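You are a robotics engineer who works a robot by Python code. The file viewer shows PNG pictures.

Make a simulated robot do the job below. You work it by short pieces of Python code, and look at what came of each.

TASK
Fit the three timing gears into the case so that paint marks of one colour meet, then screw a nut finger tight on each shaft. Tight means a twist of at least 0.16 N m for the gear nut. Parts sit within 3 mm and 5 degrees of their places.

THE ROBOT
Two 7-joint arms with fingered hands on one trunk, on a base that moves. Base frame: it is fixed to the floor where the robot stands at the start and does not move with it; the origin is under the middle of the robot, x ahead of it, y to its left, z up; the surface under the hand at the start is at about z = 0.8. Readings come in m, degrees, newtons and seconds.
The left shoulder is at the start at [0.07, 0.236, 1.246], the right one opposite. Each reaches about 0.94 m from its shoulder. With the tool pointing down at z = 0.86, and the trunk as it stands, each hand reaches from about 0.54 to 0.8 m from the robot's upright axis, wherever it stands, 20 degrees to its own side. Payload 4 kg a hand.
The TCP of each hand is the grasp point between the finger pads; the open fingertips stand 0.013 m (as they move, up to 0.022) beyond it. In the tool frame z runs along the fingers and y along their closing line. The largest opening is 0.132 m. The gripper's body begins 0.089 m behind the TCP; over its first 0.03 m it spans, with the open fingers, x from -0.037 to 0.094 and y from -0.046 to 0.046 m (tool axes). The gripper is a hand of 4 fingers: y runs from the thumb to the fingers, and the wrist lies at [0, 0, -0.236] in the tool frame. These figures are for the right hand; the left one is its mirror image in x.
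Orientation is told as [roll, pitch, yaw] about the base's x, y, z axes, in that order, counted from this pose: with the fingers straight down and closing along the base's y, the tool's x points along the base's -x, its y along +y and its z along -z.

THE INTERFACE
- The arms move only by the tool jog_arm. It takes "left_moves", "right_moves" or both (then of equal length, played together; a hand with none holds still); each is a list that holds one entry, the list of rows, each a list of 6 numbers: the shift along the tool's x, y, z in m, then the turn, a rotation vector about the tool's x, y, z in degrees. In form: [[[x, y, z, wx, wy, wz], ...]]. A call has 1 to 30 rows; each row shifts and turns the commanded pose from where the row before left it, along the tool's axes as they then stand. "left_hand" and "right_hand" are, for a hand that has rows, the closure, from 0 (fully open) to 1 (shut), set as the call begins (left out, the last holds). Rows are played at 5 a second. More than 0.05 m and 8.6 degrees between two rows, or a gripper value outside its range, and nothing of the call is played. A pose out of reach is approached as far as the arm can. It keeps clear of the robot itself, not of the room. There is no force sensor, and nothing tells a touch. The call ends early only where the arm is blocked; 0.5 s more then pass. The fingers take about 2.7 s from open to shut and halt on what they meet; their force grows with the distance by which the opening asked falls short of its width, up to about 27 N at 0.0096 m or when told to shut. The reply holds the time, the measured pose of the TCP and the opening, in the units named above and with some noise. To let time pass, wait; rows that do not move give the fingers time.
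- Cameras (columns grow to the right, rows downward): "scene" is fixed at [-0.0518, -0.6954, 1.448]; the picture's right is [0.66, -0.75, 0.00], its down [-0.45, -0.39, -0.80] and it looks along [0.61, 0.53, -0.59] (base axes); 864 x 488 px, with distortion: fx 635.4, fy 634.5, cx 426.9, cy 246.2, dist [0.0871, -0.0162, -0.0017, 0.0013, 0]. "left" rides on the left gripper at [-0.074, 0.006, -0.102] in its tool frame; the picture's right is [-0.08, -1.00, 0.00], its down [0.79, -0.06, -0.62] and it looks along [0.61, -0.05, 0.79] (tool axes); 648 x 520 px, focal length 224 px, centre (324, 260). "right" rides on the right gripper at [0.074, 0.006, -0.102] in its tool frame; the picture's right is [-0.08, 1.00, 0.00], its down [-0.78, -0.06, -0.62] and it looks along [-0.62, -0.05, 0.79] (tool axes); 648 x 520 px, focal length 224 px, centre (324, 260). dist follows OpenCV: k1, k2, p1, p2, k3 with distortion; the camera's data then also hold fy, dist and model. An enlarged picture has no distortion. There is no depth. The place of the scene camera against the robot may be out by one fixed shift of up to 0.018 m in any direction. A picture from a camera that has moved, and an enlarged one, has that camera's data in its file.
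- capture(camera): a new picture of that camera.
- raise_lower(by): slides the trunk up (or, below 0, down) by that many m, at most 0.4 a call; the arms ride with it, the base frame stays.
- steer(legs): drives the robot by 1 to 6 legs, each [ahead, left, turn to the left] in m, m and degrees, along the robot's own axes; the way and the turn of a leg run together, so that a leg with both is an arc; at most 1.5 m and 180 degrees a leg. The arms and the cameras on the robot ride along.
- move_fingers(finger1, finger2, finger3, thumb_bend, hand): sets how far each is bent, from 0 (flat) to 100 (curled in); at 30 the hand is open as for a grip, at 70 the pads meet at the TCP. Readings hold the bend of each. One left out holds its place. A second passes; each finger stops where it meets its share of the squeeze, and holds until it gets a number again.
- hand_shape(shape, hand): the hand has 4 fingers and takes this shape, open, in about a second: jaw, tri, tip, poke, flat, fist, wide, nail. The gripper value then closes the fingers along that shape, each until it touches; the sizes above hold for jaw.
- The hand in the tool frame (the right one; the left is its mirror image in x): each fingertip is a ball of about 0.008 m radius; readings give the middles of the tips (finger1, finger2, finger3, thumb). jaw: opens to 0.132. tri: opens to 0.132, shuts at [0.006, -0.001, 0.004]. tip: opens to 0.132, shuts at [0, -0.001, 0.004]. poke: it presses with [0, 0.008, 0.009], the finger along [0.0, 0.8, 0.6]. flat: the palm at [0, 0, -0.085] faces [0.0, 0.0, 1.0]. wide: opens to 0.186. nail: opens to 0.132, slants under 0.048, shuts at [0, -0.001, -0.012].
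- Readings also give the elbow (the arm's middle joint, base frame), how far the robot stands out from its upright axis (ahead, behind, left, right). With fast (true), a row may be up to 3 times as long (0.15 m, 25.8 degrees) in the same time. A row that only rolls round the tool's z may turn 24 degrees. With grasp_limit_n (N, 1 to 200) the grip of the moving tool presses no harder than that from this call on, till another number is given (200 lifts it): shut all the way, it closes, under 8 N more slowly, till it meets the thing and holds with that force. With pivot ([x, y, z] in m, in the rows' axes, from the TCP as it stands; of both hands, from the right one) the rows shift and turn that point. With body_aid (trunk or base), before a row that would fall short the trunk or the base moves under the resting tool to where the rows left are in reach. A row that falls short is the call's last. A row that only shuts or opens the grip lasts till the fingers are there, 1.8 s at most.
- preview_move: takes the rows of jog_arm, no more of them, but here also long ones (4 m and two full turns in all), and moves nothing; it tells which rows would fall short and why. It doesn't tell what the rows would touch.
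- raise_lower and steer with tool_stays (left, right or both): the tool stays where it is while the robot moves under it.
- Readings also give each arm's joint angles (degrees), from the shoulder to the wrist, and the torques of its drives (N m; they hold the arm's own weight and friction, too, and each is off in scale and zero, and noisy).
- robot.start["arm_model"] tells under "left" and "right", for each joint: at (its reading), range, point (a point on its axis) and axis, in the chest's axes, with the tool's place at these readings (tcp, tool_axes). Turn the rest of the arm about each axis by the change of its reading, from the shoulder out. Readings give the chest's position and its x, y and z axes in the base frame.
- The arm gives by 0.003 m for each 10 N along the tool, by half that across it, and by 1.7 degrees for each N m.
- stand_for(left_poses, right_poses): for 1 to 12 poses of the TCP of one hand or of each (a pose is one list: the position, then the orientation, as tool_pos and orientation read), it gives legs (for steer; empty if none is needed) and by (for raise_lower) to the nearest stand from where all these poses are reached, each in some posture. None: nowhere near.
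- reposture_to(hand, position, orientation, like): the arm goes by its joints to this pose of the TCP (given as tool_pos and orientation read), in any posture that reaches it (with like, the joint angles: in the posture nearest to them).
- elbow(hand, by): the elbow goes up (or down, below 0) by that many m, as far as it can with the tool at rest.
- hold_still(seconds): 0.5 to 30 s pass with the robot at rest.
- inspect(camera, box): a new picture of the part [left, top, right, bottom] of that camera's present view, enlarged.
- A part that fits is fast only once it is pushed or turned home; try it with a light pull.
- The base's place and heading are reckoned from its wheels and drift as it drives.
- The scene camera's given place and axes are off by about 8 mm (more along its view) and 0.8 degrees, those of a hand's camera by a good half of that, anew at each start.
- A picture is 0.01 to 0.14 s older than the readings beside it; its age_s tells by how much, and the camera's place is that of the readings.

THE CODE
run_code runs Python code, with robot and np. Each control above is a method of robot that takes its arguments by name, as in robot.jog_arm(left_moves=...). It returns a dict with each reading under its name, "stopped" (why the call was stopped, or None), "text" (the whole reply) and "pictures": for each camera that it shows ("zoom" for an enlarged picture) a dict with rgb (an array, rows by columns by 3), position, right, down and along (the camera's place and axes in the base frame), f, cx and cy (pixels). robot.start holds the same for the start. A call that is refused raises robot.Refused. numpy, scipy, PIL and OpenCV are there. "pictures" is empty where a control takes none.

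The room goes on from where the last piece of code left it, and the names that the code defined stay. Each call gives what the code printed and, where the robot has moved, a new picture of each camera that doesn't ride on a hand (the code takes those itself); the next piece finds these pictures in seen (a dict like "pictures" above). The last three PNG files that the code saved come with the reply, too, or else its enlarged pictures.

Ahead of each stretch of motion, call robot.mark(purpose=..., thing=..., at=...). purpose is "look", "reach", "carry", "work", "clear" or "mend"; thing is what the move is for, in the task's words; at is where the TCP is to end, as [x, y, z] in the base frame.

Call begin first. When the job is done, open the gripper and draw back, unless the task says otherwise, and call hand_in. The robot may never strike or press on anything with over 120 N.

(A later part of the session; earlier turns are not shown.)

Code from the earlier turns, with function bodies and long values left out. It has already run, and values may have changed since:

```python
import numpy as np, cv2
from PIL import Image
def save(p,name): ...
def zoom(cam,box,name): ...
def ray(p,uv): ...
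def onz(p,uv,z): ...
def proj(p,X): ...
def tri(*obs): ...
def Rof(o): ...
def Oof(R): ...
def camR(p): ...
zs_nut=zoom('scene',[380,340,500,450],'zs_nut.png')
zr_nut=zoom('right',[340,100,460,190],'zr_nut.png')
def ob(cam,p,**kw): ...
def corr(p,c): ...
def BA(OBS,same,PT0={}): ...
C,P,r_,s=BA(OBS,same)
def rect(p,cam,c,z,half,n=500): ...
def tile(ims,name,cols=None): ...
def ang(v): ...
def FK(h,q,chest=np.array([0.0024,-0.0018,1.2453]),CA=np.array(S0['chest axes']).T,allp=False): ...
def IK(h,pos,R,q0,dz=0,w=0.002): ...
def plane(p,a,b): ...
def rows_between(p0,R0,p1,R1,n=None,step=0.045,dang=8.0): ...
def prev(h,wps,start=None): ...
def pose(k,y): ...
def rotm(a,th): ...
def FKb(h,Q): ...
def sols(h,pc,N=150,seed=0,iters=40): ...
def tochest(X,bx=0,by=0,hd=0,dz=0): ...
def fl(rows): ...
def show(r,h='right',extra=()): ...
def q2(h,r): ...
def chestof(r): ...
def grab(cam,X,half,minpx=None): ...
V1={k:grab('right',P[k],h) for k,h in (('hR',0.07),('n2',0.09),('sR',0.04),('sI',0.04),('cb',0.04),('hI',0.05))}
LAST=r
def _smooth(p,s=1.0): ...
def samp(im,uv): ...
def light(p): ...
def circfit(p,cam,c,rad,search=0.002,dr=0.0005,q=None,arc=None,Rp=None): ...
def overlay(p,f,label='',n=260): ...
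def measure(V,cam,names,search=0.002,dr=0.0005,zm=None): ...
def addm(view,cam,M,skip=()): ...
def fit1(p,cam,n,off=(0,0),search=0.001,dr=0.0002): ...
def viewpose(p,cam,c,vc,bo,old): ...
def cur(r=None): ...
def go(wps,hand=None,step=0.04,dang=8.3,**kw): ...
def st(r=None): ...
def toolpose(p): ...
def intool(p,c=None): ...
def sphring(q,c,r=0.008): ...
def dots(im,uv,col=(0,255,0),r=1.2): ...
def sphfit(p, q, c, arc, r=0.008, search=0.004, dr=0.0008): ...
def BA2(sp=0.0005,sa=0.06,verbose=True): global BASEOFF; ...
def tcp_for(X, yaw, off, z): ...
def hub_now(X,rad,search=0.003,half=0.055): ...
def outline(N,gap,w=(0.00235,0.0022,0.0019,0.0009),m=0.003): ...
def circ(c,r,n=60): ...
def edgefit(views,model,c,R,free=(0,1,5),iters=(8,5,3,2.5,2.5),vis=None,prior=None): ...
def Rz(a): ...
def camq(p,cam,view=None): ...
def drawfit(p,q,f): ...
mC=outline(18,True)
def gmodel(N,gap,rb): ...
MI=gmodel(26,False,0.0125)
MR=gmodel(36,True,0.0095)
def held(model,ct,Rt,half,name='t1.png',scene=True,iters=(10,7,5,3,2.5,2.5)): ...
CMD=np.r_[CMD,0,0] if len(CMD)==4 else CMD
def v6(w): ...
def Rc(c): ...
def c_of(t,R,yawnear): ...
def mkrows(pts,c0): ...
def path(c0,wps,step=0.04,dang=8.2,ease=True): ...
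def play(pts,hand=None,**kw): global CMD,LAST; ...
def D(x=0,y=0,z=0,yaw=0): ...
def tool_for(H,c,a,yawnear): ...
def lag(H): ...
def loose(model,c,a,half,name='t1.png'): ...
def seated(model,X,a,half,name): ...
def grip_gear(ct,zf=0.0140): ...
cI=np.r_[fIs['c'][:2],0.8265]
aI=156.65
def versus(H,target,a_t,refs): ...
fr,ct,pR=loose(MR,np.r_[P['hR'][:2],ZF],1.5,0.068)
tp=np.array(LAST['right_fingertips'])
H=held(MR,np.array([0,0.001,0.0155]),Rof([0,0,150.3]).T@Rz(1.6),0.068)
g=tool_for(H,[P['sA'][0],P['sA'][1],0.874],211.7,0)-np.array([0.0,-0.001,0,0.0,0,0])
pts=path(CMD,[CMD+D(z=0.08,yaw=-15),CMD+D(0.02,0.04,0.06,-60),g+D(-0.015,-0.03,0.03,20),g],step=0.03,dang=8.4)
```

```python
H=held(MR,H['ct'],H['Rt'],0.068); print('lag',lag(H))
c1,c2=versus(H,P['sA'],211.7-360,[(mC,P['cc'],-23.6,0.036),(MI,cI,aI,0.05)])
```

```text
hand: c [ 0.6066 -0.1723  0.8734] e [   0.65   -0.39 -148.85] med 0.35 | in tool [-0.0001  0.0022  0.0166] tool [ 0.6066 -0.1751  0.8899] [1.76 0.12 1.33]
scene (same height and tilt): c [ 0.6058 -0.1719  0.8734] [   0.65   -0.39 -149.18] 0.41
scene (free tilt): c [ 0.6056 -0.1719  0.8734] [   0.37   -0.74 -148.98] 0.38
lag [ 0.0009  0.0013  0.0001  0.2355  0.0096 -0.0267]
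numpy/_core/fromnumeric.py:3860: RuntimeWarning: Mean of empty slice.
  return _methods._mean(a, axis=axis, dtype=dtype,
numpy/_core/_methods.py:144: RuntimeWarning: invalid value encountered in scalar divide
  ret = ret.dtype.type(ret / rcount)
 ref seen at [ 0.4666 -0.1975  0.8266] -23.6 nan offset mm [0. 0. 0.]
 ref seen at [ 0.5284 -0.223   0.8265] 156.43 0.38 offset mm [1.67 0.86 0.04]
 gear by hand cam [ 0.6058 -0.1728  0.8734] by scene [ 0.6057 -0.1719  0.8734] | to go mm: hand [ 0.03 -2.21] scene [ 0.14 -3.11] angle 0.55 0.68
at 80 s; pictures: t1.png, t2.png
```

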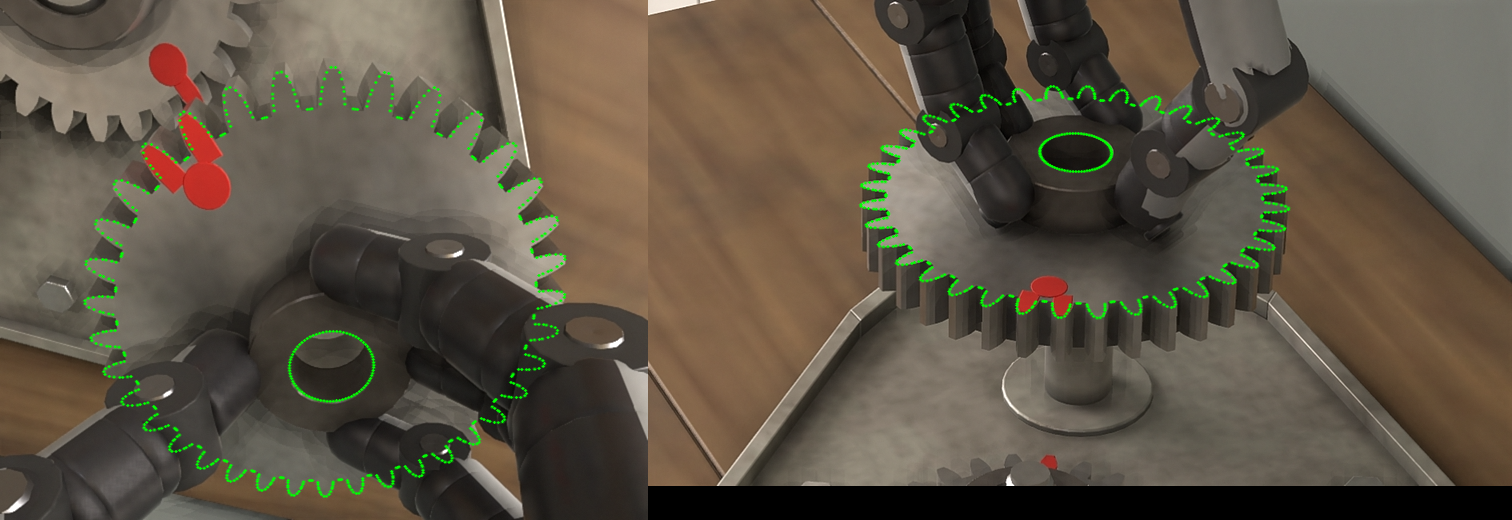

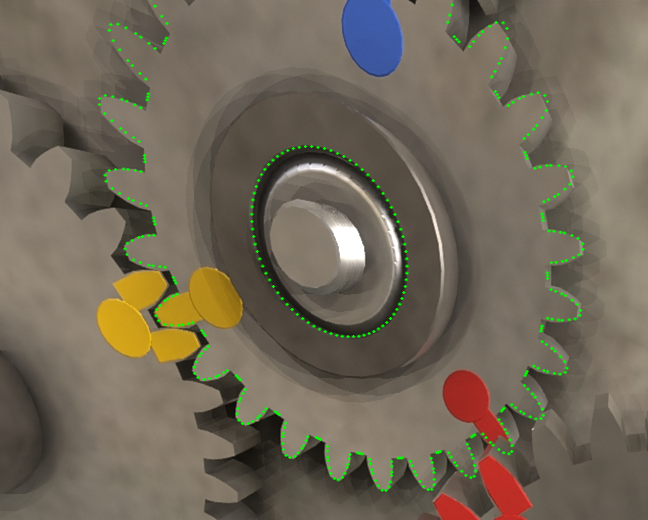

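```python
c=CMD+np.array([0.0007,-0.0024,0,0.6,0.7,-0.15])
r=play([c+D(z=-z) for z in (0.003,0.010,0.016,0.021,0.0255,0.0295)]); st()
```

```text
t 81.5 cmd [ 0.6064 -0.1787  0.8603  1.6934  2.447   0.0417] meas [0.6072, -0.1782, 0.8594] [2.5, 0.3, 1.8] w 0.0211 
  tips [[0.0228, 0.0083, 0.0048], [-0.0003, 0.026, 0.0047], [-0.0226, 0.0081, 0.0049], [-0.0001, -0.0228, 0.0029]] bend [70.0, 59.0, 70.0, 61.0] 
  q [89.6, 39.2, -109.9, 83.9, -68.0, 3.4, 51.3] tau [20.01, 0.84, 16.31, -1.17, 0.08, -0.25, -0.05]
at 81 s; pictures: scene
```

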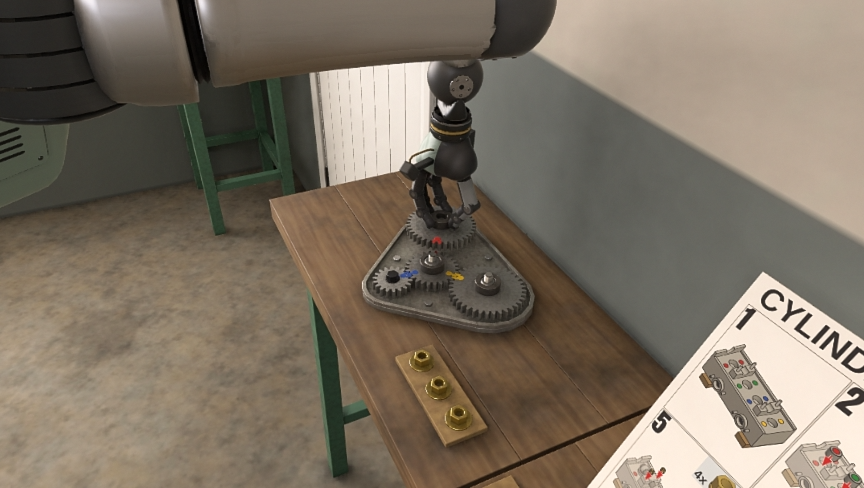

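```python
H=held(MR,H['ct'],H['Rt'],0.068); print('lag',lag(H))
c1,c2=versus(H,P['sA'],211.7-360,[(MI,cI,aI,0.05)])
save(grab('right',cI+(P['wA']-P['wI'])*39/93+[0,0,0.004],0.025),'t2.png')
```

```text
hand: c [ 0.6074 -0.1757  0.8435] e [  -0.59   -0.08 -148.13] med 0.37 | in tool [-0.0001  0.0022  0.0166] tool [ 0.6075 -0.1787  0.86  ] [2.51 0.25 1.93]
scene (same height and tilt): c [ 0.6074 -0.1743  0.8435] [  -0.59   -0.08 -148.53] 0.44
scene (free tilt): c [ 0.6074 -0.1743  0.8435] [  -0.71   -0.33 -148.54] 0.41
lag [ 0.0011  0.0001 -0.0003  0.2289  0.0535  0.2944]
 ref seen at [ 0.5278 -0.2236  0.8262] 156.3 0.42 offset mm [ 1.14  0.26 -0.26]
 gear by hand cam [ 0.6062 -0.176   0.8438] by scene [ 0.6071 -0.1745  0.8438] | to go mm: hand [-0.46  0.98] scene [-1.29 -0.48] angle -0.17 0.24
at 81 s; pictures: t1.png, t2.png
```

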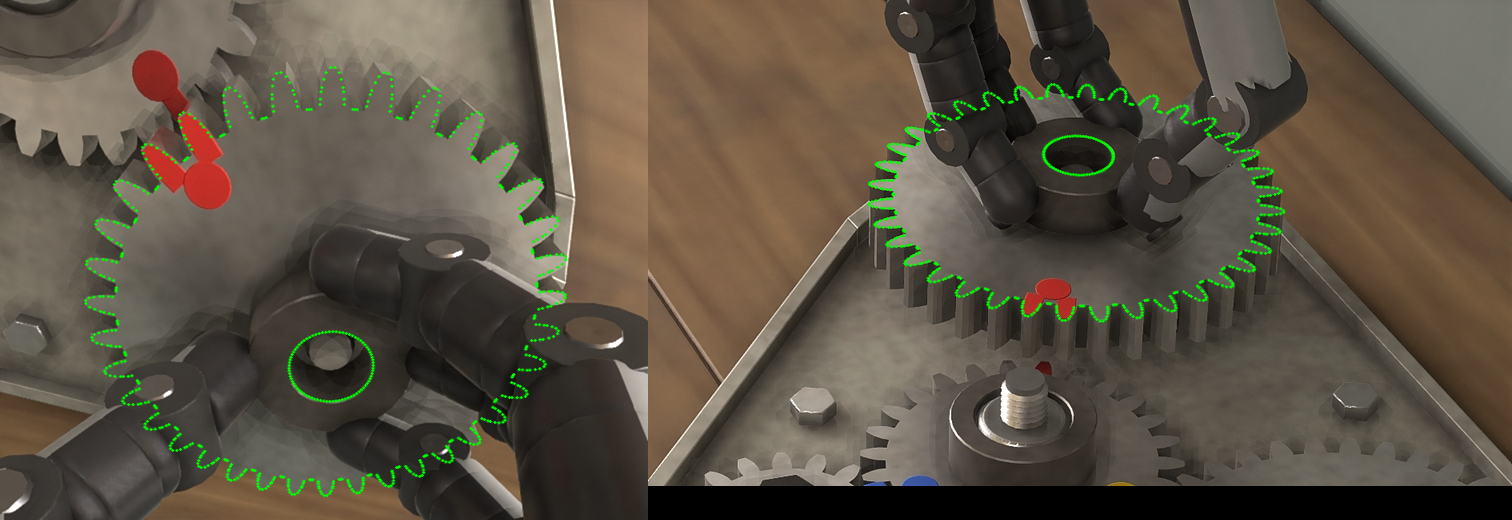

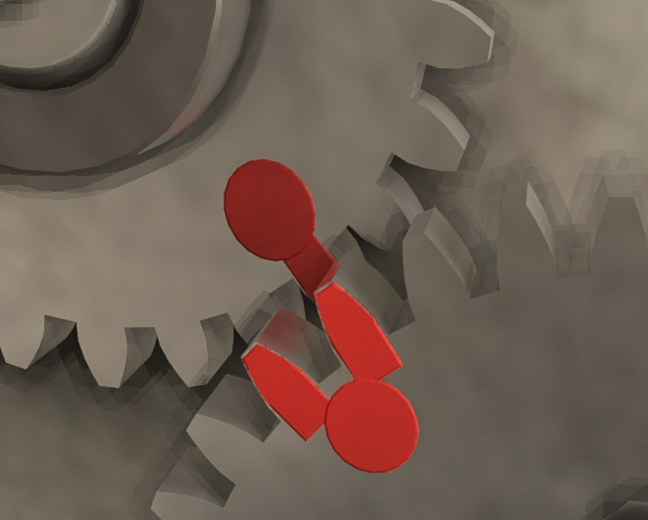

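```python
c=CMD+np.array([-0.0004,0.0004,0,0,-0.25,-0.25])
r=play([c+D(z=-z) for z in (0.003,0.007,0.011,0.015,0.0184)]); st()
```

```text
t 82.7 cmd [ 0.606  -0.1783  0.8419  1.6934  2.197  -0.2083] meas [0.6057, -0.1776, 0.8423] [2.4, -0.4, 1.8] w 0.0211 
  tips [[0.0228, 0.0083, 0.0048], [-0.0003, 0.026, 0.0047], [-0.0226, 0.0081, 0.0049], [-0.0001, -0.0228, 0.0029]] bend [70.0, 59.0, 70.0, 61.0] 
  q [87.7, 39.0, -110.2, 83.4, -66.0, 1.7, 51.0] tau [19.47, 1.03, 14.91, 0.09, -0.43, 0.13, 0.05]
at 83 s; pictures: scene
```

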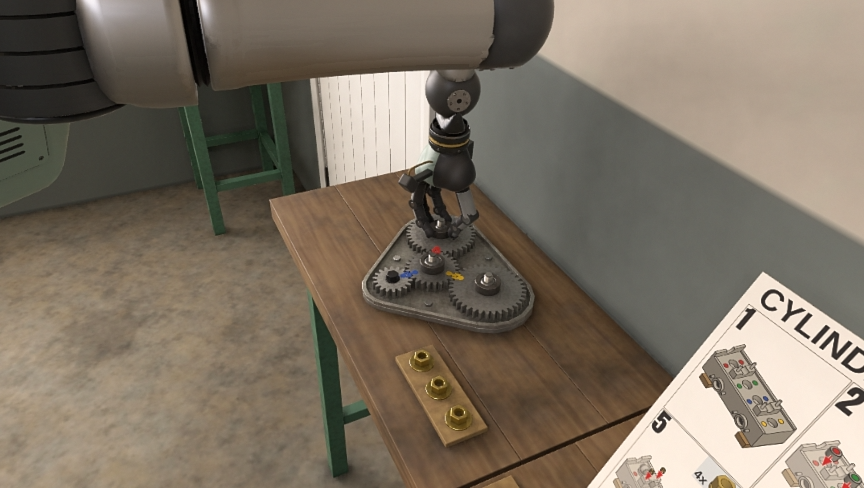

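```python
H=held(MR,H['ct'],H['Rt'],0.068); print('lag',lag(H))
c1,c2=versus(H,P['sA'],211.7-360,[(MI,cI,aI,0.05)])
```

```text
hand: c [ 0.6063 -0.1754  0.8263] e [   0.01    0.14 -148.25] med 0.32 | in tool [-0.0002  0.0022  0.0164] tool [ 0.6061 -0.1782  0.8426] [ 2.42 -0.45  1.88]
scene (same height and tilt): c [ 0.606  -0.1751  0.8263] [   0.01    0.14 -148.69] 0.43
scene (free tilt): c [ 0.6059 -0.1752  0.8263] [   0.14   -0.1  -148.79] 0.43
lag [ 0.0001  0.0001  0.0007  0.1911  0.232  -0.1592]
 ref seen at [ 0.527  -0.2233  0.827 ] 156.14 0.39 offset mm [0.31 0.55 0.48]
 gear by hand cam [ 0.606  -0.1759  0.8259] by scene [ 0.6064 -0.1748  0.8259] | to go mm: hand [-0.25  0.96] scene [-0.65 -0.2 ] angle -0.05 0.49
at 83 s; pictures: t1.png, t2.png
```

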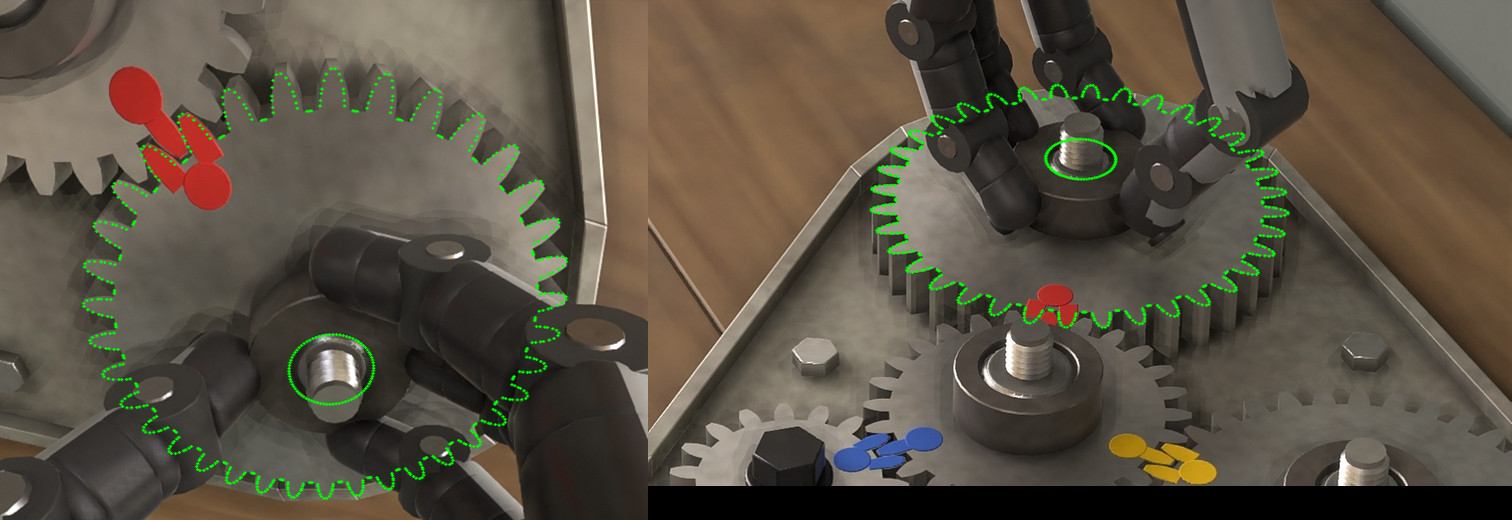

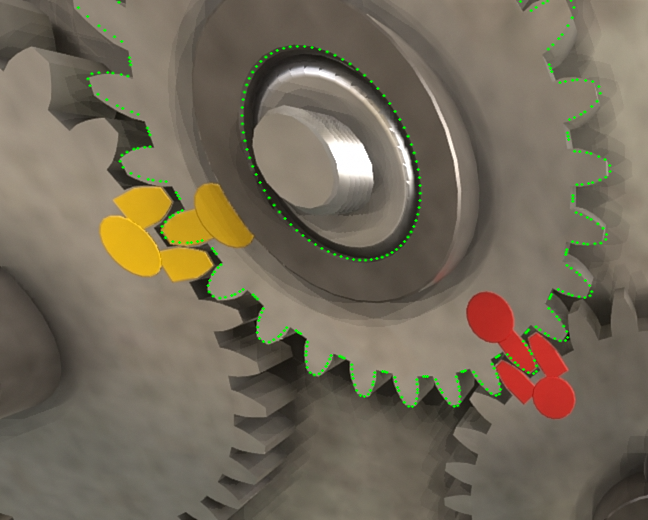

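```python
def hexm(af,z=0.0,n=7):
    pts=[];nr=[]
    for k in range(6):
        a=np.radians(60*k); u=np.array([np.cos(a),np.sin(a),0]); v=np.array([-u[1],u[0],0])
        for s in np.linspace(-0.8,0.8,n): pts.append(u*af/2+v*s*af/2*np.tan(np.pi/6)+[0,0,z]); nr.append(u)
    return np.array(pts),np.array(nr)
SN={k:grab('scene',P[k]-[0,0,0.008],0.03) for k in ('n1','n2','n3')}
ims=[]
for k in ('n1','n2','n3'):
    for pic,cam,v in ((SN[k],'scene',None),(V1['n2'],'right','v1')):
        q=camq(pic,cam,v); n=400; half=0.025; g_=(np.arange(n)-(n-1)/2)*2*half/n; c=P[k]
        X=np.stack([c[0]-g_[:,None]+0*g_[None,:],c[1]-g_[None,:]+0*g_[:,None],np.full((n,n),c[2])],-1).reshape(-1,3)
        uv=proj(q,X).reshape(n,n,2).astype(np.float32); ims.append(cv2.remap(pic['rgb'],uv[...,0],uv[...,1],cv2.INTER_CUBIC))
tile([ims[i] for i in (0,2,4,1,3,5)],'t1.png',3); save(SN['n1'],'t2.png')
# flange circle: height from two cameras
for k in ('n1','n2','n3'):
    obs=[]
    for pic,cam,v in ((SN[k],'scene',None),(V1['n2'],'right','v1'),(zr_nut,'right','r0')):
        q=camq(pic,cam,v); f=circfit(pic,cam,P[k]-[0,0,0.012],0.017,0.003,0.002,q=q); obs.append((q,f['uv'])); print(k,cam,round(f['r']*1e3,2),round(f['score'],2))
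    print(tri(*obs),P[k])
print('board',[tri((camq(zs_nut,'scene'),a),(camq(zr_nut,'right','r0'),b))[0] for a,b in (((234,76),(597,271)),((642,385),(36,285)))])
```

```text
n1 scene 16.44 0.61
n1 right 16.61 0.43
n1 right 16.17 0.61
(array([ 0.3823, -0.3298,  0.8106]), [0.4, 0.6, 0.2]) [ 0.3823 -0.3294  0.8219]
n2 scene 16.74 0.51
n2 right 16.64 0.43
n2 right 15.53 0.43
(array([ 0.362 , -0.3759,  0.8111]), [0.3, 0.7, 0.8]) [ 0.3622 -0.3751  0.8219]
n3 scene 16.98 0.51
n3 right 17.05 0.41
n3 right 16.83 0.41
(array([ 0.343 , -0.4226,  0.8121]), [0.3, 0.7, 0.4]) [ 0.3431 -0.4217  0.8219]
board [array([ 0.3665, -0.2965,  0.8086]), array([ 0.3577, -0.4543,  0.8081])]
at 83 s; pictures: t1.png, t2.png
```

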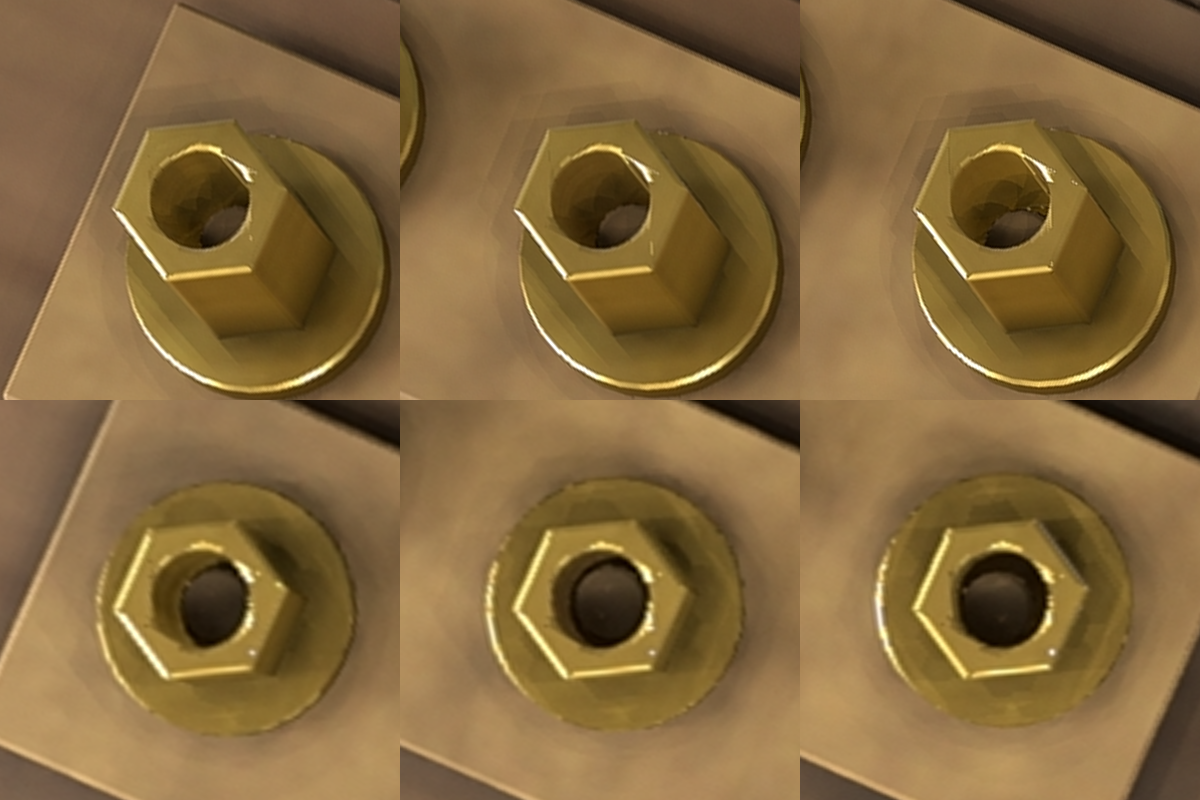

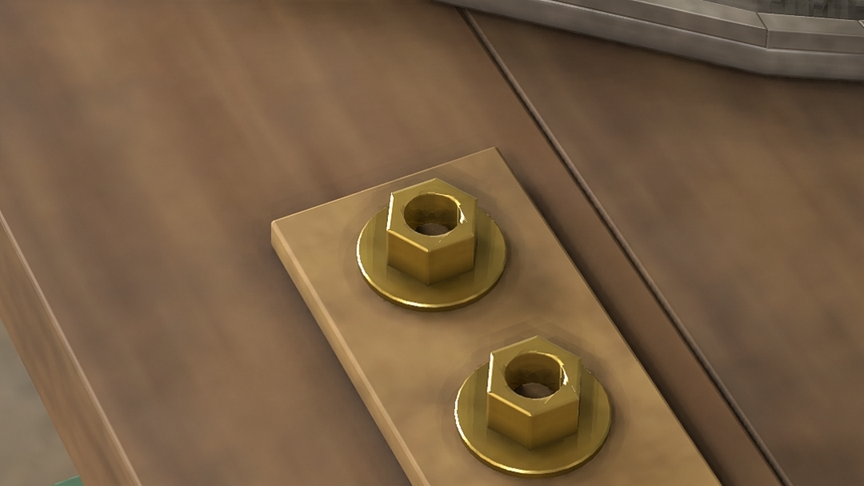

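```python
robot.mark(purpose='clear',thing='red-marked timing gear',at=[0.606,-0.178,0.875])
c=CMD.copy(); up=c+D(z=0.03); up[4:]=0
r=play([c+D(z=0.0003)]*2+[c+D(z=0.0008)]+[c+D(z=0.001)]*4+[c+D(z=0.004),(c+up)/2,up],hand=0.58); st()
def prevc(wps):
    rows=[];c=CMD.copy()
    for w in wps:
        w=v6(w); n=max(1,int(np.ceil(abs(w[3]-c[3])/150)))
        rows+=mkrows([c+(w-c)*(i+1)/n for i in range(n)],c); c=w
    return robot.preview_move(right_moves=fl(rows))['text'].split('\n')[0]
for n,s_ in (('n1','sA'),('n2','sI'),('n3','sB')):
    N=P[n];S=P[s_]
    for ym in (225,215,205,195):
        print(n,s_,ym,prevc([(N[0],N[1],0.88,96),(N[0],N[1],0.824,96),(N[0],N[1],0.88,96),(S[0],S[1],0.88,ym),(S[0],S[1],0.86,ym),(S[0],S[1],0.855,ym-320)])[:150])
```

```text
t 86.9 cmd [ 0.606  -0.1783  0.8719  1.6934  0.      0.    ] meas [0.6061, -0.178, 0.8707] [-0.2, 0.1, 1.9] w 0.0564 
  tips [[0.0233, 0.0354, 0.0052], [-0.0006, 0.0363, 0.005], [-0.0232, 0.0357, 0.0049], [0.0004, -0.0369, 0.0027]] bend [53.0, 53.0, 53.0, 53.0] 
  q [90.9, 38.0, -109.7, 84.5, -70.9, 2.3, 53.0] tau [16.21, -0.97, 11.98, -0.44, 0.05, 0.04, -0.04]
n1 sA 225 every row is in reach
n1 sA 215 every row is in reach
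n1 sA 205 every row is in reach
n1 sA 195 every row is in reach
n2 sI 225 every row is in reach
n2 sI 215 every row is in reach
n2 sI 205 every row is in reach
n2 sI 195 right hand would fall short: row 8 (row 8: joint 5, 7 at its end (1 is at the shoulder); short by 0.001 m and 6.0 degrees; another posture of the arm 
n3 sB 225 every row is in reach
n3 sB 215 every row is in reach
n3 sB 205 every row is in reach
n3 sB 195 every row is in reach
at 87 s; pictures: scene
```

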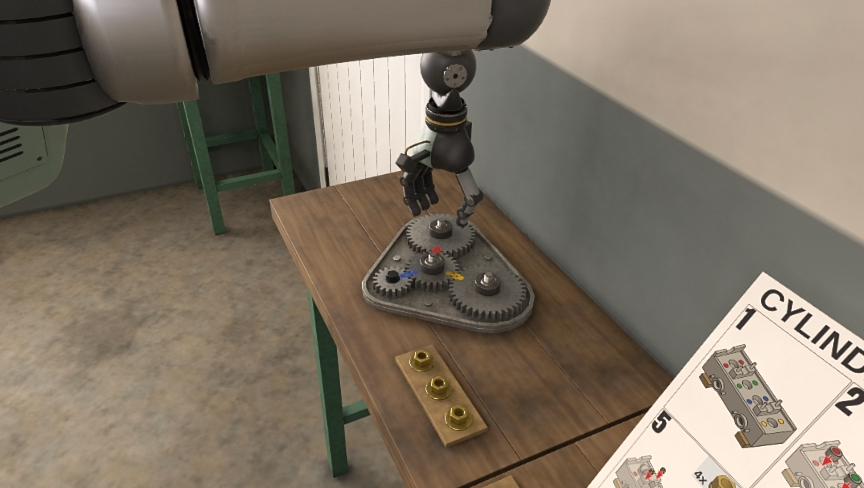

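```python
fRs=seated(MR,P['sA'],211.7,0.068,'t1.png')
g=v6(tcp_for(P['n1'],96,(0,-0.001),0.8245))
robot.mark(purpose='reach',thing='first nut',at=list(map(float,g[:3])))
r=robot.hand_shape(shape='tip',hand='right'); LAST=r; st()
r=go([CMD+D(-0.01,-0.01,0.05,10),g+D(0.02,0.02,0.10,-10),g+D(z=0.06),g+D(z=0.024)],hand=0.75); st()
```

```text
seated [ 0.6056 -0.1752  0.8266] [   0.      0.   -148.36] 0.47 | z if centred 0.826411685294918 -148.38
t 87.8 cmd [ 0.606  -0.1783  0.8719  1.6934  0.      0.    ] meas [0.606, -0.1779, 0.8707] [-0.2, 0.1, 1.9] w 0.132 
  tips [[0.023, 0.0962, -0.0073], [0.0, 0.0728, 0.0058], [-0.0229, 0.0965, -0.008], [-0.0004, -0.0738, 0.0055]] bend [9.0, 30.0, 7.0, 31.0] 
  q [90.9, 38.0, -109.7, 84.5, -70.9, 2.3, 53.0] tau [16.4, 0.16, 12.19, -0.31, 0.05, 0.05, -0.03]
t 91.7 cmd [ 0.3813 -0.3295  0.8485 96.      0.      0.    ] meas [0.3808, -0.3295, 0.8487] [-0.2, 0.0, 96.0] w 0.0337 
  tips [[0.023, 0.1005, -0.0104], [0.0007, 0.0237, 0.0052], [-0.0235, 0.1027, -0.0127], [0.0001, -0.0258, 0.0028]] bend [2.0, 60.0, 0.0, 60.0] 
  q [95.8, 80.0, -123.2, 127.4, -66.7, -15.5, -44.2] tau [6.65, -2.26, 10.09, 1.22, -0.11, 0.03, 0.04]
at 92 s; pictures: scene, t1.png
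```

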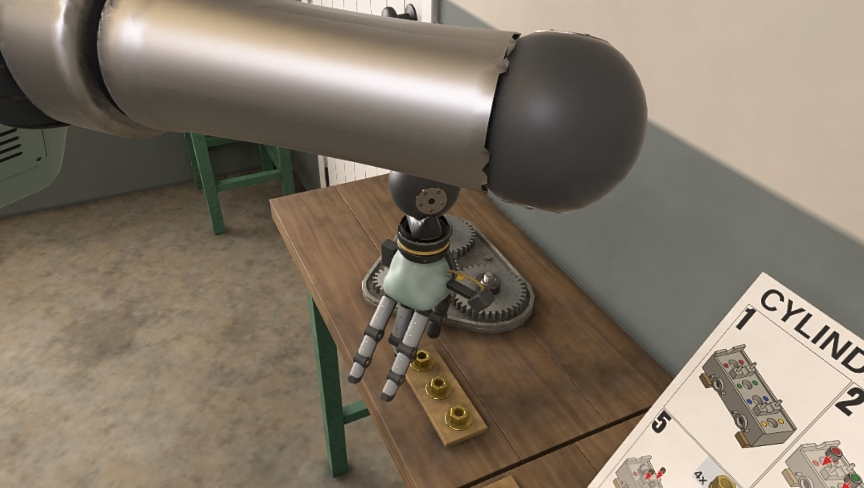

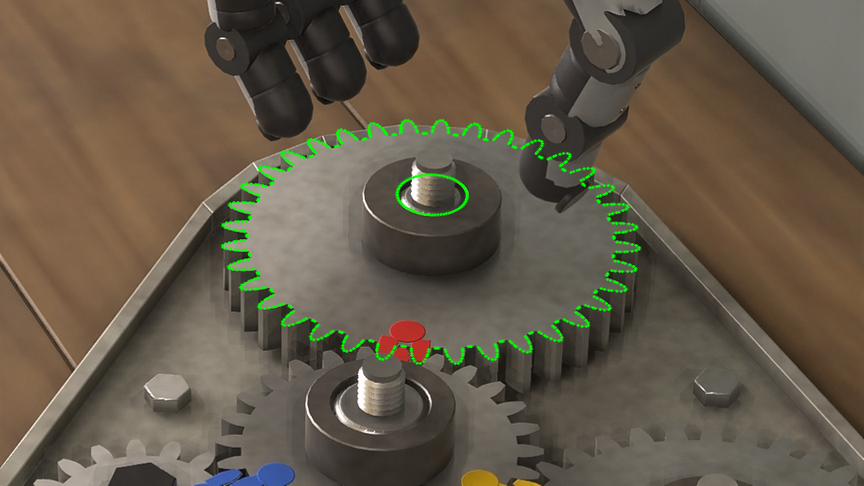

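```python
b=robot.capture(camera='right')['pictures']['right']; save(b,'t1.png')
pn=grab('right',P['n1']+[0,0,0.005],0.04); save(pn,'t2.png'); t,R=toolpose(pn); print(t,Oof(R))
save(grab('scene',P['n1']+[0,0,0.03],0.09),'t3.png')
```

```text
[ 0.3812 -0.3294  0.8499] [-0.0589 -0.0982 96.2349]
at 92 s; pictures: t1.png, t2.png, t3.png
```

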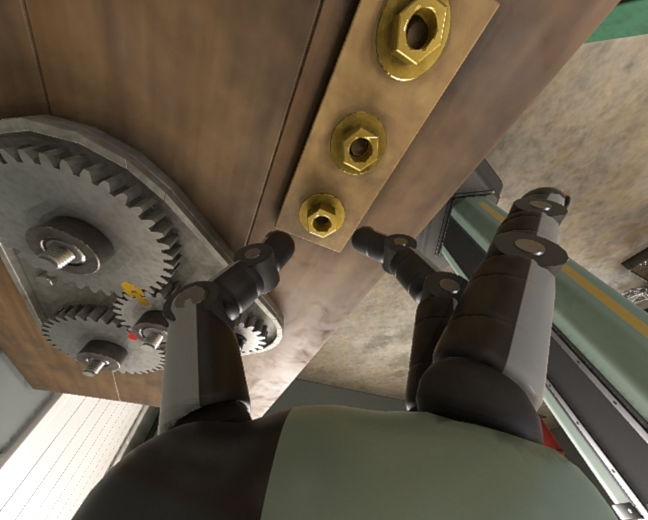

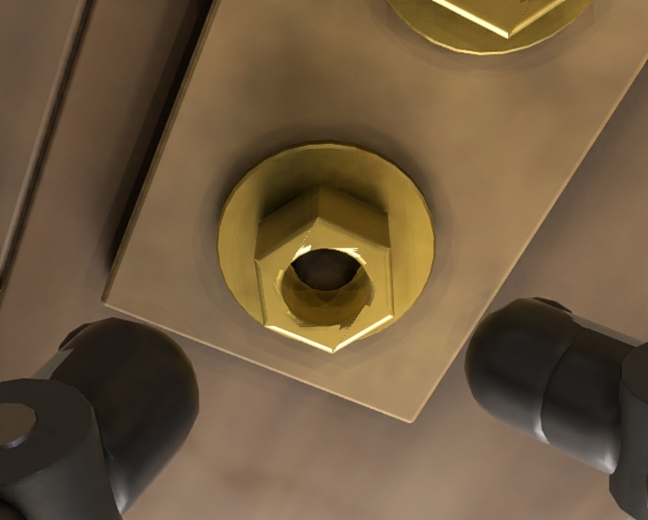

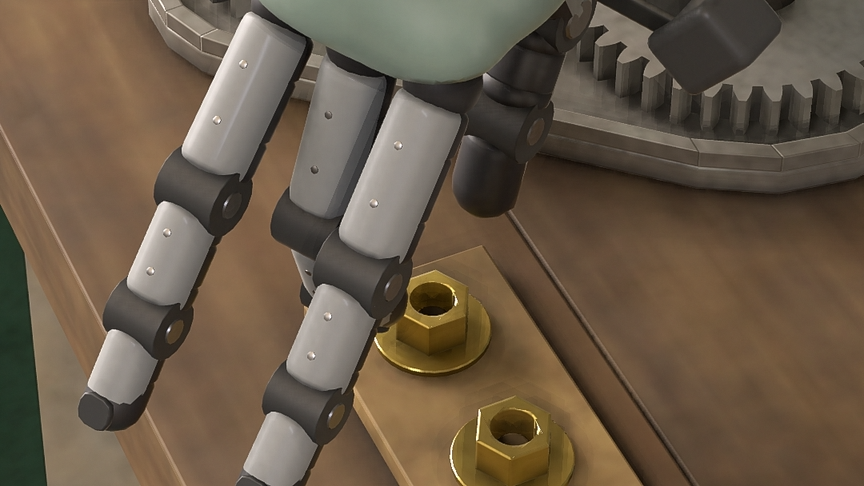

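```python
def nutmodel(af=0.019,rf=0.0162,hf=0.011):
    a=hexm(af); b=circ((0,0,0),0.00615,36); c=circ((0,0,-hf),rf,60)
    return np.vstack([a[0],b[0],c[0]]),np.vstack([a[1],b[1],c[1]])
vs=[(pn,camq(pn,'right'))]
for af in (0.0186,0.019,0.0194):
  for rf in (0.016,0.0165):
    for hf in (0.0104,0.011,0.0116):
        f=edgefit(vs,nutmodel(af,rf,hf),P['n1'],Rz(6),free=(0,1,2,5),iters=(10,7,5,3,2.5)); print(af,rf,hf,f['c'],np.round(f['e'][2],1),round(f['med'],2),f['n'])
```

```text
0.0186 0.016 0.0104 [ 0.3821 -0.3301  0.8233] 7.1 0.28 75
0.0186 0.016 0.011 [ 0.3821 -0.3296  0.8226] 6.9 0.31 91
0.0186 0.016 0.0116 [ 0.3821 -0.3306  0.8242] 6.8 0.25 92
0.0186 0.0165 0.0104 [ 0.3821 -0.3304  0.8238] 6.7 0.25 73
0.0186 0.0165 0.011 [ 0.3822 -0.3298  0.8229] 6.8 0.26 78
0.0186 0.0165 0.0116 [ 0.3821 -0.329   0.8214] 9.0 0.38 80
0.019 0.016 0.0104 [ 0.3821 -0.3296  0.8222] 6.5 0.28 78
0.019 0.016 0.011 [ 0.3821 -0.3294  0.8221] 6.3 0.21 83
0.019 0.016 0.0116 [ 0.3821 -0.3305  0.824 ] 9.4 0.37 83
0.019 0.0165 0.0104 [ 0.3821 -0.3298  0.8225] 6.4 0.33 67
0.019 0.0165 0.011 [ 0.3821 -0.3294  0.822 ] 6.3 0.21 69
0.019 0.0165 0.0116 [ 0.3821 -0.3288  0.821 ] 6.7 0.27 81
0.0194 0.016 0.0104 [ 0.3821 -0.3294  0.8215] 6.6 0.26 77
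0.0194 0.016 0.011 [ 0.3821 -0.3295  0.8223] 2.0 0.23 78
0.0194 0.016 0.0116 [ 0.3821 -0.3307  0.8244] 0.1 0.3 65
0.0194 0.0165 0.0104 [ 0.3821 -0.3295  0.8217] 6.7 0.38 57
0.0194 0.0165 0.011 [ 0.3821 -0.329   0.8209] 6.4 0.33 72
0.0194 0.0165 0.0116 [ 0.3821 -0.3285  0.8201] 6.5 0.21 78
at 92 s; pictures: none, as the robot has not moved
```

```python
MN=nutmodel(0.019,0.016,0.011)
def nut_look(c,a,free=(0,1,2,5),R0=None,name='t1.png',half=0.03,iters=(12,8,5,3,2.5),quiet=False):
    p=grab('right',np.array(c)-[0,0,0.004],half); t,R=toolpose(p); vs=[(p,camq(p,'right'))]; R0=Rz(a) if R0 is None else R0
    f=edgefit(vs,MN,c,R0,free=(0,1,5),iters=iters[:3]); f=edgefit(vs,MN,f['c'],f['R'],free=free,iters=iters[2:])
    ct=R.T@(f['c']-t)
    if not quiet: print('nut',f['c'],np.round(f['e'],1),'med',round(f['med'],2),f['n'],'in tool',ct,'lag',c_of(t,R,CMD[3])-CMD)
    im=drawfit(*vs[0],f)
    if name: Image.fromarray(im).save(name)
    return dict(f=f,t=t,R=R,ct=ct,Rt=R.T@f['R'],p=p,im=im)
N=nut_look(P['n1'],6.3)
ct=N['ct']; sh=Rc(CMD)@np.array([ct[0],ct[1]+0.0008,0]); dz=ct[2]-0.002; g=CMD+D(sh[0],sh[1],-dz); print(g)
if N['f']['med']<0.45 and np.linalg.norm(sh)<0.003:
    r=play([g+D(z=dz*0.65),g+D(z=dz*0.3),g+D(z=0.002),g])
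    r=play([g]*7,hand=1.0,grasp_limit_n=12); st()
```

```text
nut [ 0.3821 -0.3294  0.8221] [0.  0.  6.1] med 0.23 91 in tool [ 0.0002 -0.0008  0.0279] lag [-0.0001  0.0001  0.0014  0.2348  0.104  -0.0479]
[ 0.3813 -0.3297  0.8226 96.      0.      0.    ]
t 94.8 cmd [ 0.3813 -0.3297  0.8226 96.      0.      0.    ] meas [0.3811, -0.3311, 0.823] [-0.1, -0.1, 96.0] w 0.0161 
  tips [[0.023, 0.0925, -0.0039], [-0.0005, 0.0165, 0.0057], [-0.0227, 0.0947, -0.0061], [0.0001, -0.0167, 0.003]] bend [12.0, 65.0, 9.0, 65.0] 
  q [91.9, 78.1, -124.4, 124.6, -61.9, -17.5, -46.1] tau [6.25, -0.65, 7.9, 1.27, -0.11, 0.03, -0.04]
at 95 s; pictures: scene, t1.png
```

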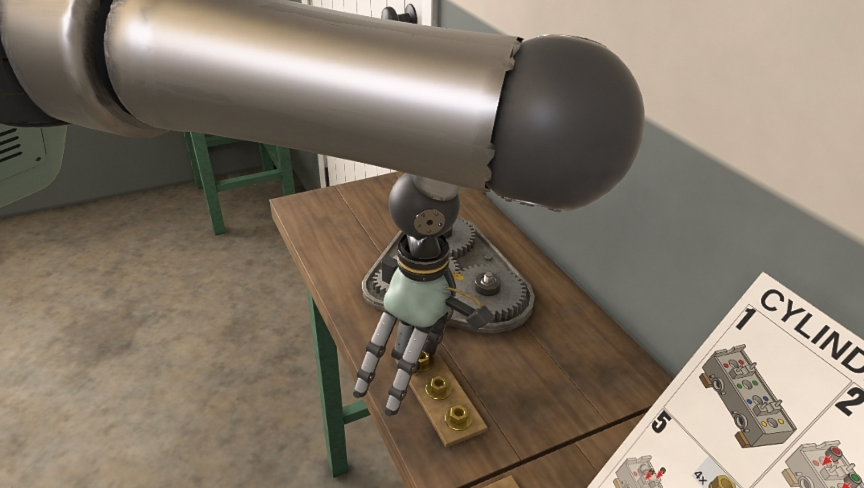

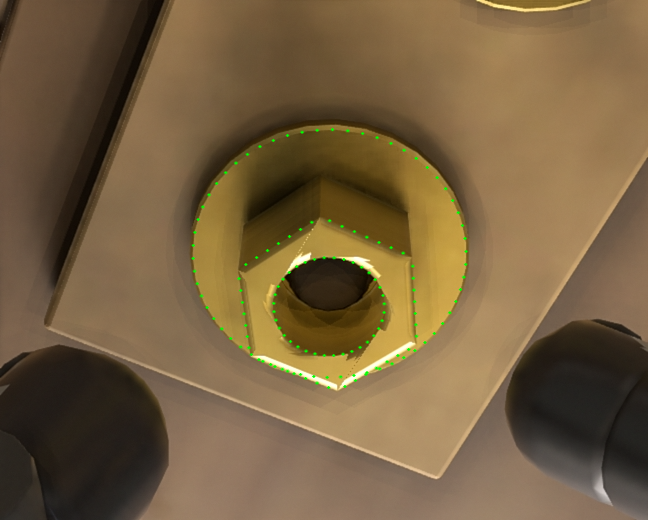

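```python
N=nut_look(P['n1'],6.3,free=range(6)); save(grab('scene',P['n1'],0.03),'t2.png')
```

```text
nut [ 0.3828 -0.3299  0.8219] [-0.  -1.5  6.8] med 0.18 57 in tool [-0.0003 -0.0008  0.002 ] lag [ 0.0007 -0.0006  0.0012  0.203   0.1679 -0.0753]
at 95 s; pictures: t1.png, t2.png
```

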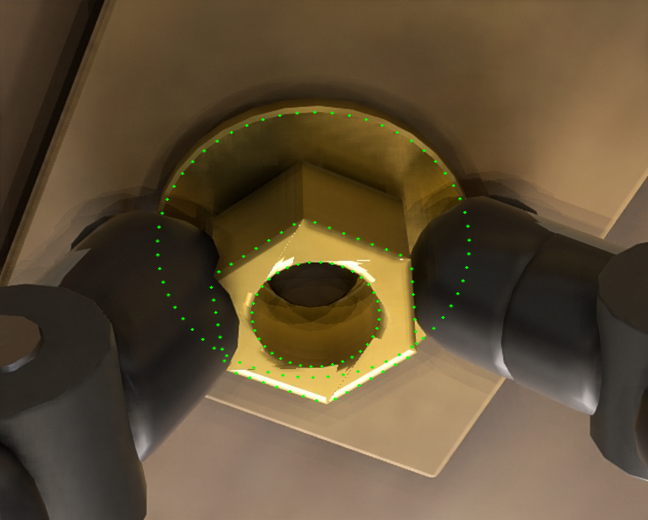

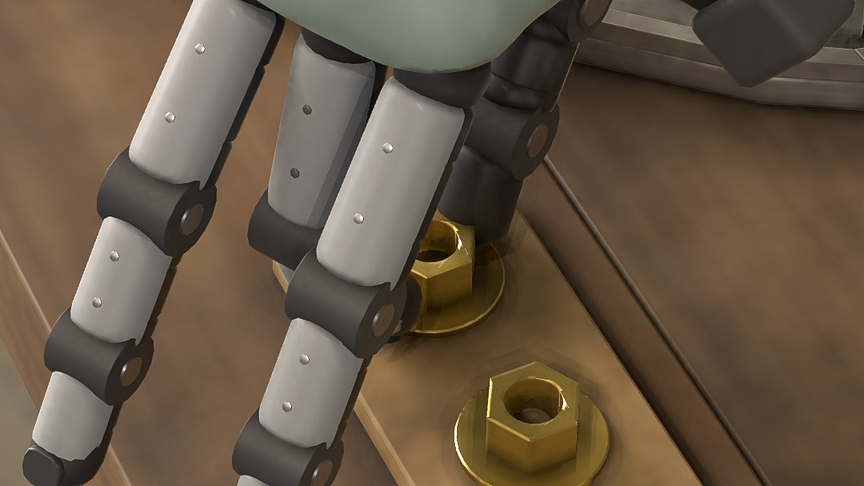

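```python
robot.mark(purpose='carry',thing='first nut',at=[float(P['sA'][0]),float(P['sA'][1]),0.867])
c=CMD.copy(); r=play([c+D(z=z) for z in (0.004,0.012,0.020,0.028)]); st()
```

```text
t 96.0 cmd [ 0.3813 -0.3297  0.8506 96.      0.      0.    ] meas [0.3808, -0.3299, 0.8504] [-0.2, -0.1, 96.0] w 0.0142 
  tips [[0.0227, 0.0809, 0.0029], [0.0002, 0.0156, 0.0059], [-0.0224, 0.0783, 0.0029], [0.0, -0.0154, 0.0033]] bend [24.0, 65.0, 27.0, 66.0] 
  q [94.8, 80.2, -121.8, 127.7, -67.3, -15.5, -44.0] tau [7.08, -2.61, 9.93, 1.08, -0.08, 0.06, 0.04]
at 96 s; pictures: scene
```

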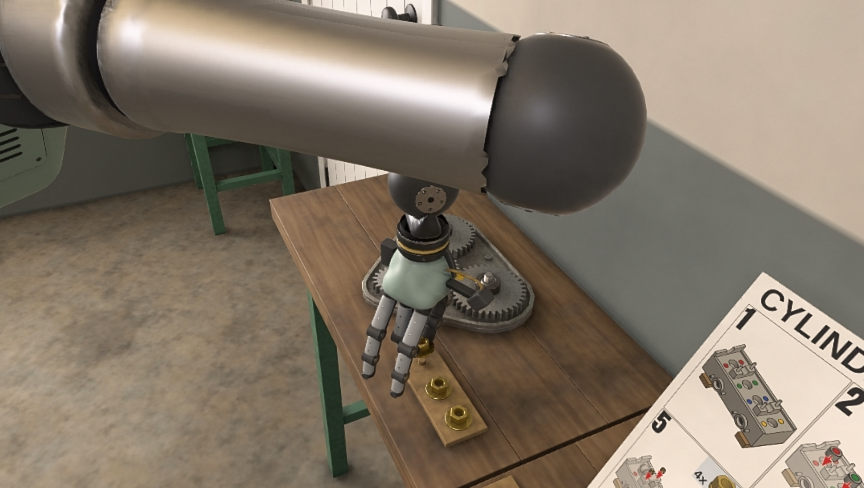

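```python
def nut_held(N,**kw):
    t,R=toolpose(robot.capture(camera='right')['pictures']['right']); return nut_look(t+R@N['ct'],0,free=range(6),R0=R@N['Rt'],**kw)
N=nut_held(N); save(grab('scene',N['f']['c'],0.03),'t2.png')
```

```text
nut [ 0.382  -0.3299  0.8493] [-0.  -4.9  7.1] med 0.2 49 in tool [0.0002 0.0001 0.002 ] lag [ 0.0008 -0.      0.0007  0.2464  0.163  -0.0443]
at 96 s; pictures: t1.png, t2.png
```

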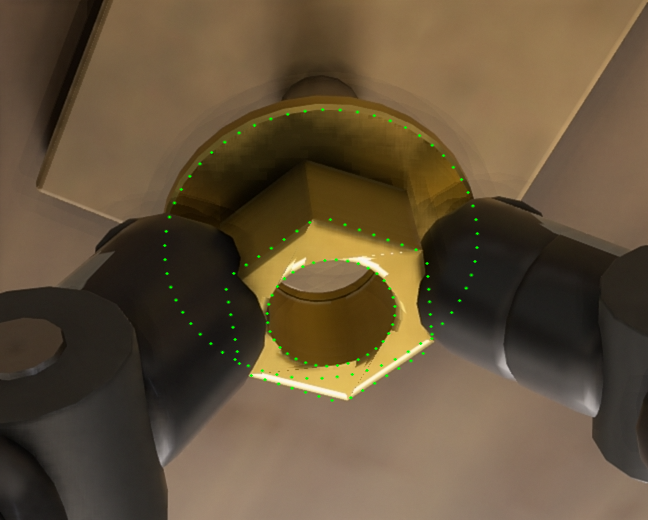

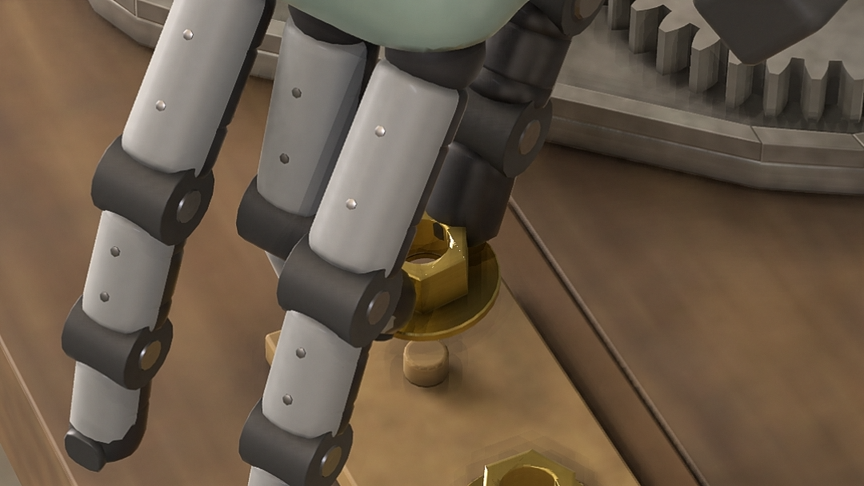

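```python
r=robot.move_fingers(finger1=0,finger3=0,hand='right'); LAST=r; st()
```

```text
t 97.0 cmd [ 0.3813 -0.3297  0.8506 96.      0.      0.    ] meas [0.381, -0.33, 0.8501] [-0.1, 0.0, 96.0] w 0.1007 
  tips [[0.0226, 0.0969, -0.0085], [0.0, 0.015, 0.0047], [-0.0223, 0.0967, -0.0068], [-0.0002, -0.0147, 0.0026]] bend [7.0, 65.0, 9.0, 66.0] 
  q [94.8, 80.1, -121.8, 127.6, -67.3, -15.5, -44.0] tau [7.13, -2.35, 10.2, 1.3, -0.03, -0.01, 0.0]
at 97 s; pictures: scene
```

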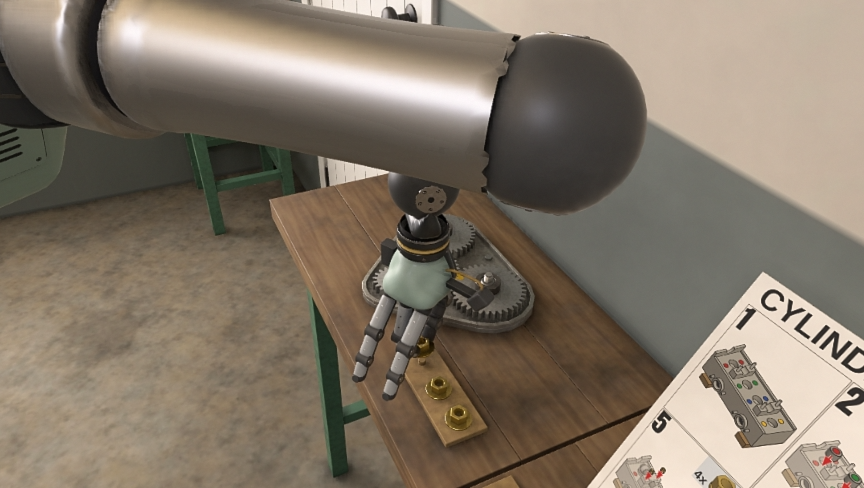

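```python
N=nut_held(N); save(grab('scene',N['f']['c'],0.03),'t2.png')
```

```text
nut [ 0.3821 -0.3301  0.8495] [ 0.3 -6.   6.4] med 0.26 57 in tool [0.0003 0.0002 0.0016] lag [ 0.0009 -0.0001  0.0004  0.2411  0.1195 -0.0047]
at 97 s; pictures: t1.png, t2.png
```

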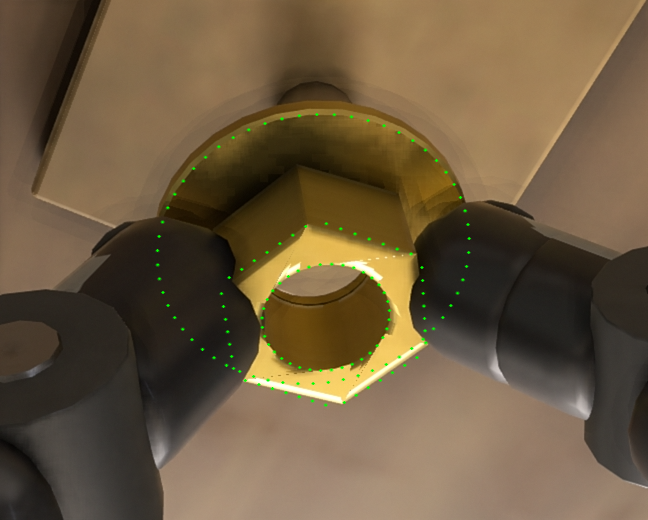

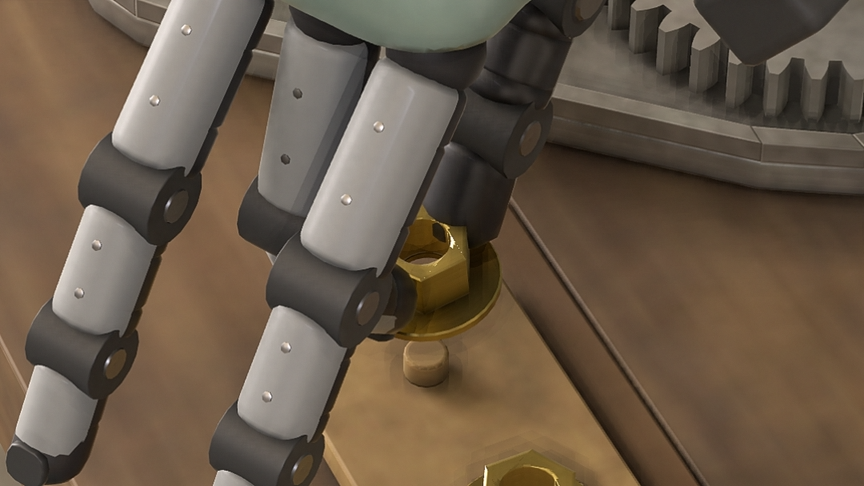

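```python
def nut_target(N,X,ztop,yaw):
    # tool pose that holds the nut level with its top centre at (X, ztop), tool yaw about as given
    a0=N['f']['e'][2]+(yaw-c_of(N['t'],N['R'],CMD[3])[3])
    R=Rz(a0)@N['Rt'].T; return c_of(np.array([X[0],X[1],ztop])-R@N['ct'],R,yaw)
g=nut_target(N,P['sA'],0.8705,212)-np.array([0.0004,0,0.0005,0.2,0,0]); print(g)
pts=path(CMD,[CMD+D(z=0.06,yaw=10),CMD+D(0.04,0.03,0.06,40),g+D(-0.02,-0.015,0.04,-15),g],step=0.04,dang=8.4)
print(np.array(pts)[:,:4]); print(robot.preview_move(right_moves=fl(mkrows(pts,CMD)))['text'].split('\n')[0])
r=play(pts); st()
```

```text
[  0.605   -0.1748   0.8716 211.7793  -4.9711  -3.3197]
[[  0.383   -0.3284   0.8677 100.0067]
 [  0.3921  -0.3219   0.885  108.2979]
 [  0.4046  -0.3131   0.894  116.5864]
 [  0.4191  -0.3029   0.8993 124.8718]
 [  0.435   -0.2919   0.9024 133.1542]
 [  0.4518  -0.2803   0.9042 141.434 ]
 [  0.4693  -0.2682   0.9049 149.7115]
 [  0.4874  -0.2558   0.9047 157.987 ]
 [  0.5059  -0.2431   0.9036 166.261 ]
 [  0.5247  -0.2303   0.9018 174.5339]
 [  0.5436  -0.2173   0.8989 182.8063]
 [  0.5624  -0.2044   0.8949 191.0791]
 [  0.5809  -0.1917   0.8891 199.3541]
 [  0.598   -0.1798   0.8797 207.6346]
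 [  0.605   -0.1748   0.8716 211.7793]]
every row is in reach
t 100.6 cmd [  0.605   -0.1748   0.8716 211.7793  -4.9711  -3.3197] meas [0.606, -0.1743, 0.8708] [5.8, 0.2, -147.9] w 0.1035 
  tips [[0.0232, 0.0999, -0.0101], [0.0, 0.0143, 0.0049], [-0.0229, 0.0975, -0.0083], [-0.001, -0.0164, 0.0032]] bend [3.0, 66.0, 6.0, 66.0] 
  q [96.0, 33.9, -118.7, 88.1, -67.4, 0.5, -150.0] tau [16.9, -0.76, 11.74, -0.6, -0.01, -0.23, 0.04]
at 101 s; pictures: scene
```

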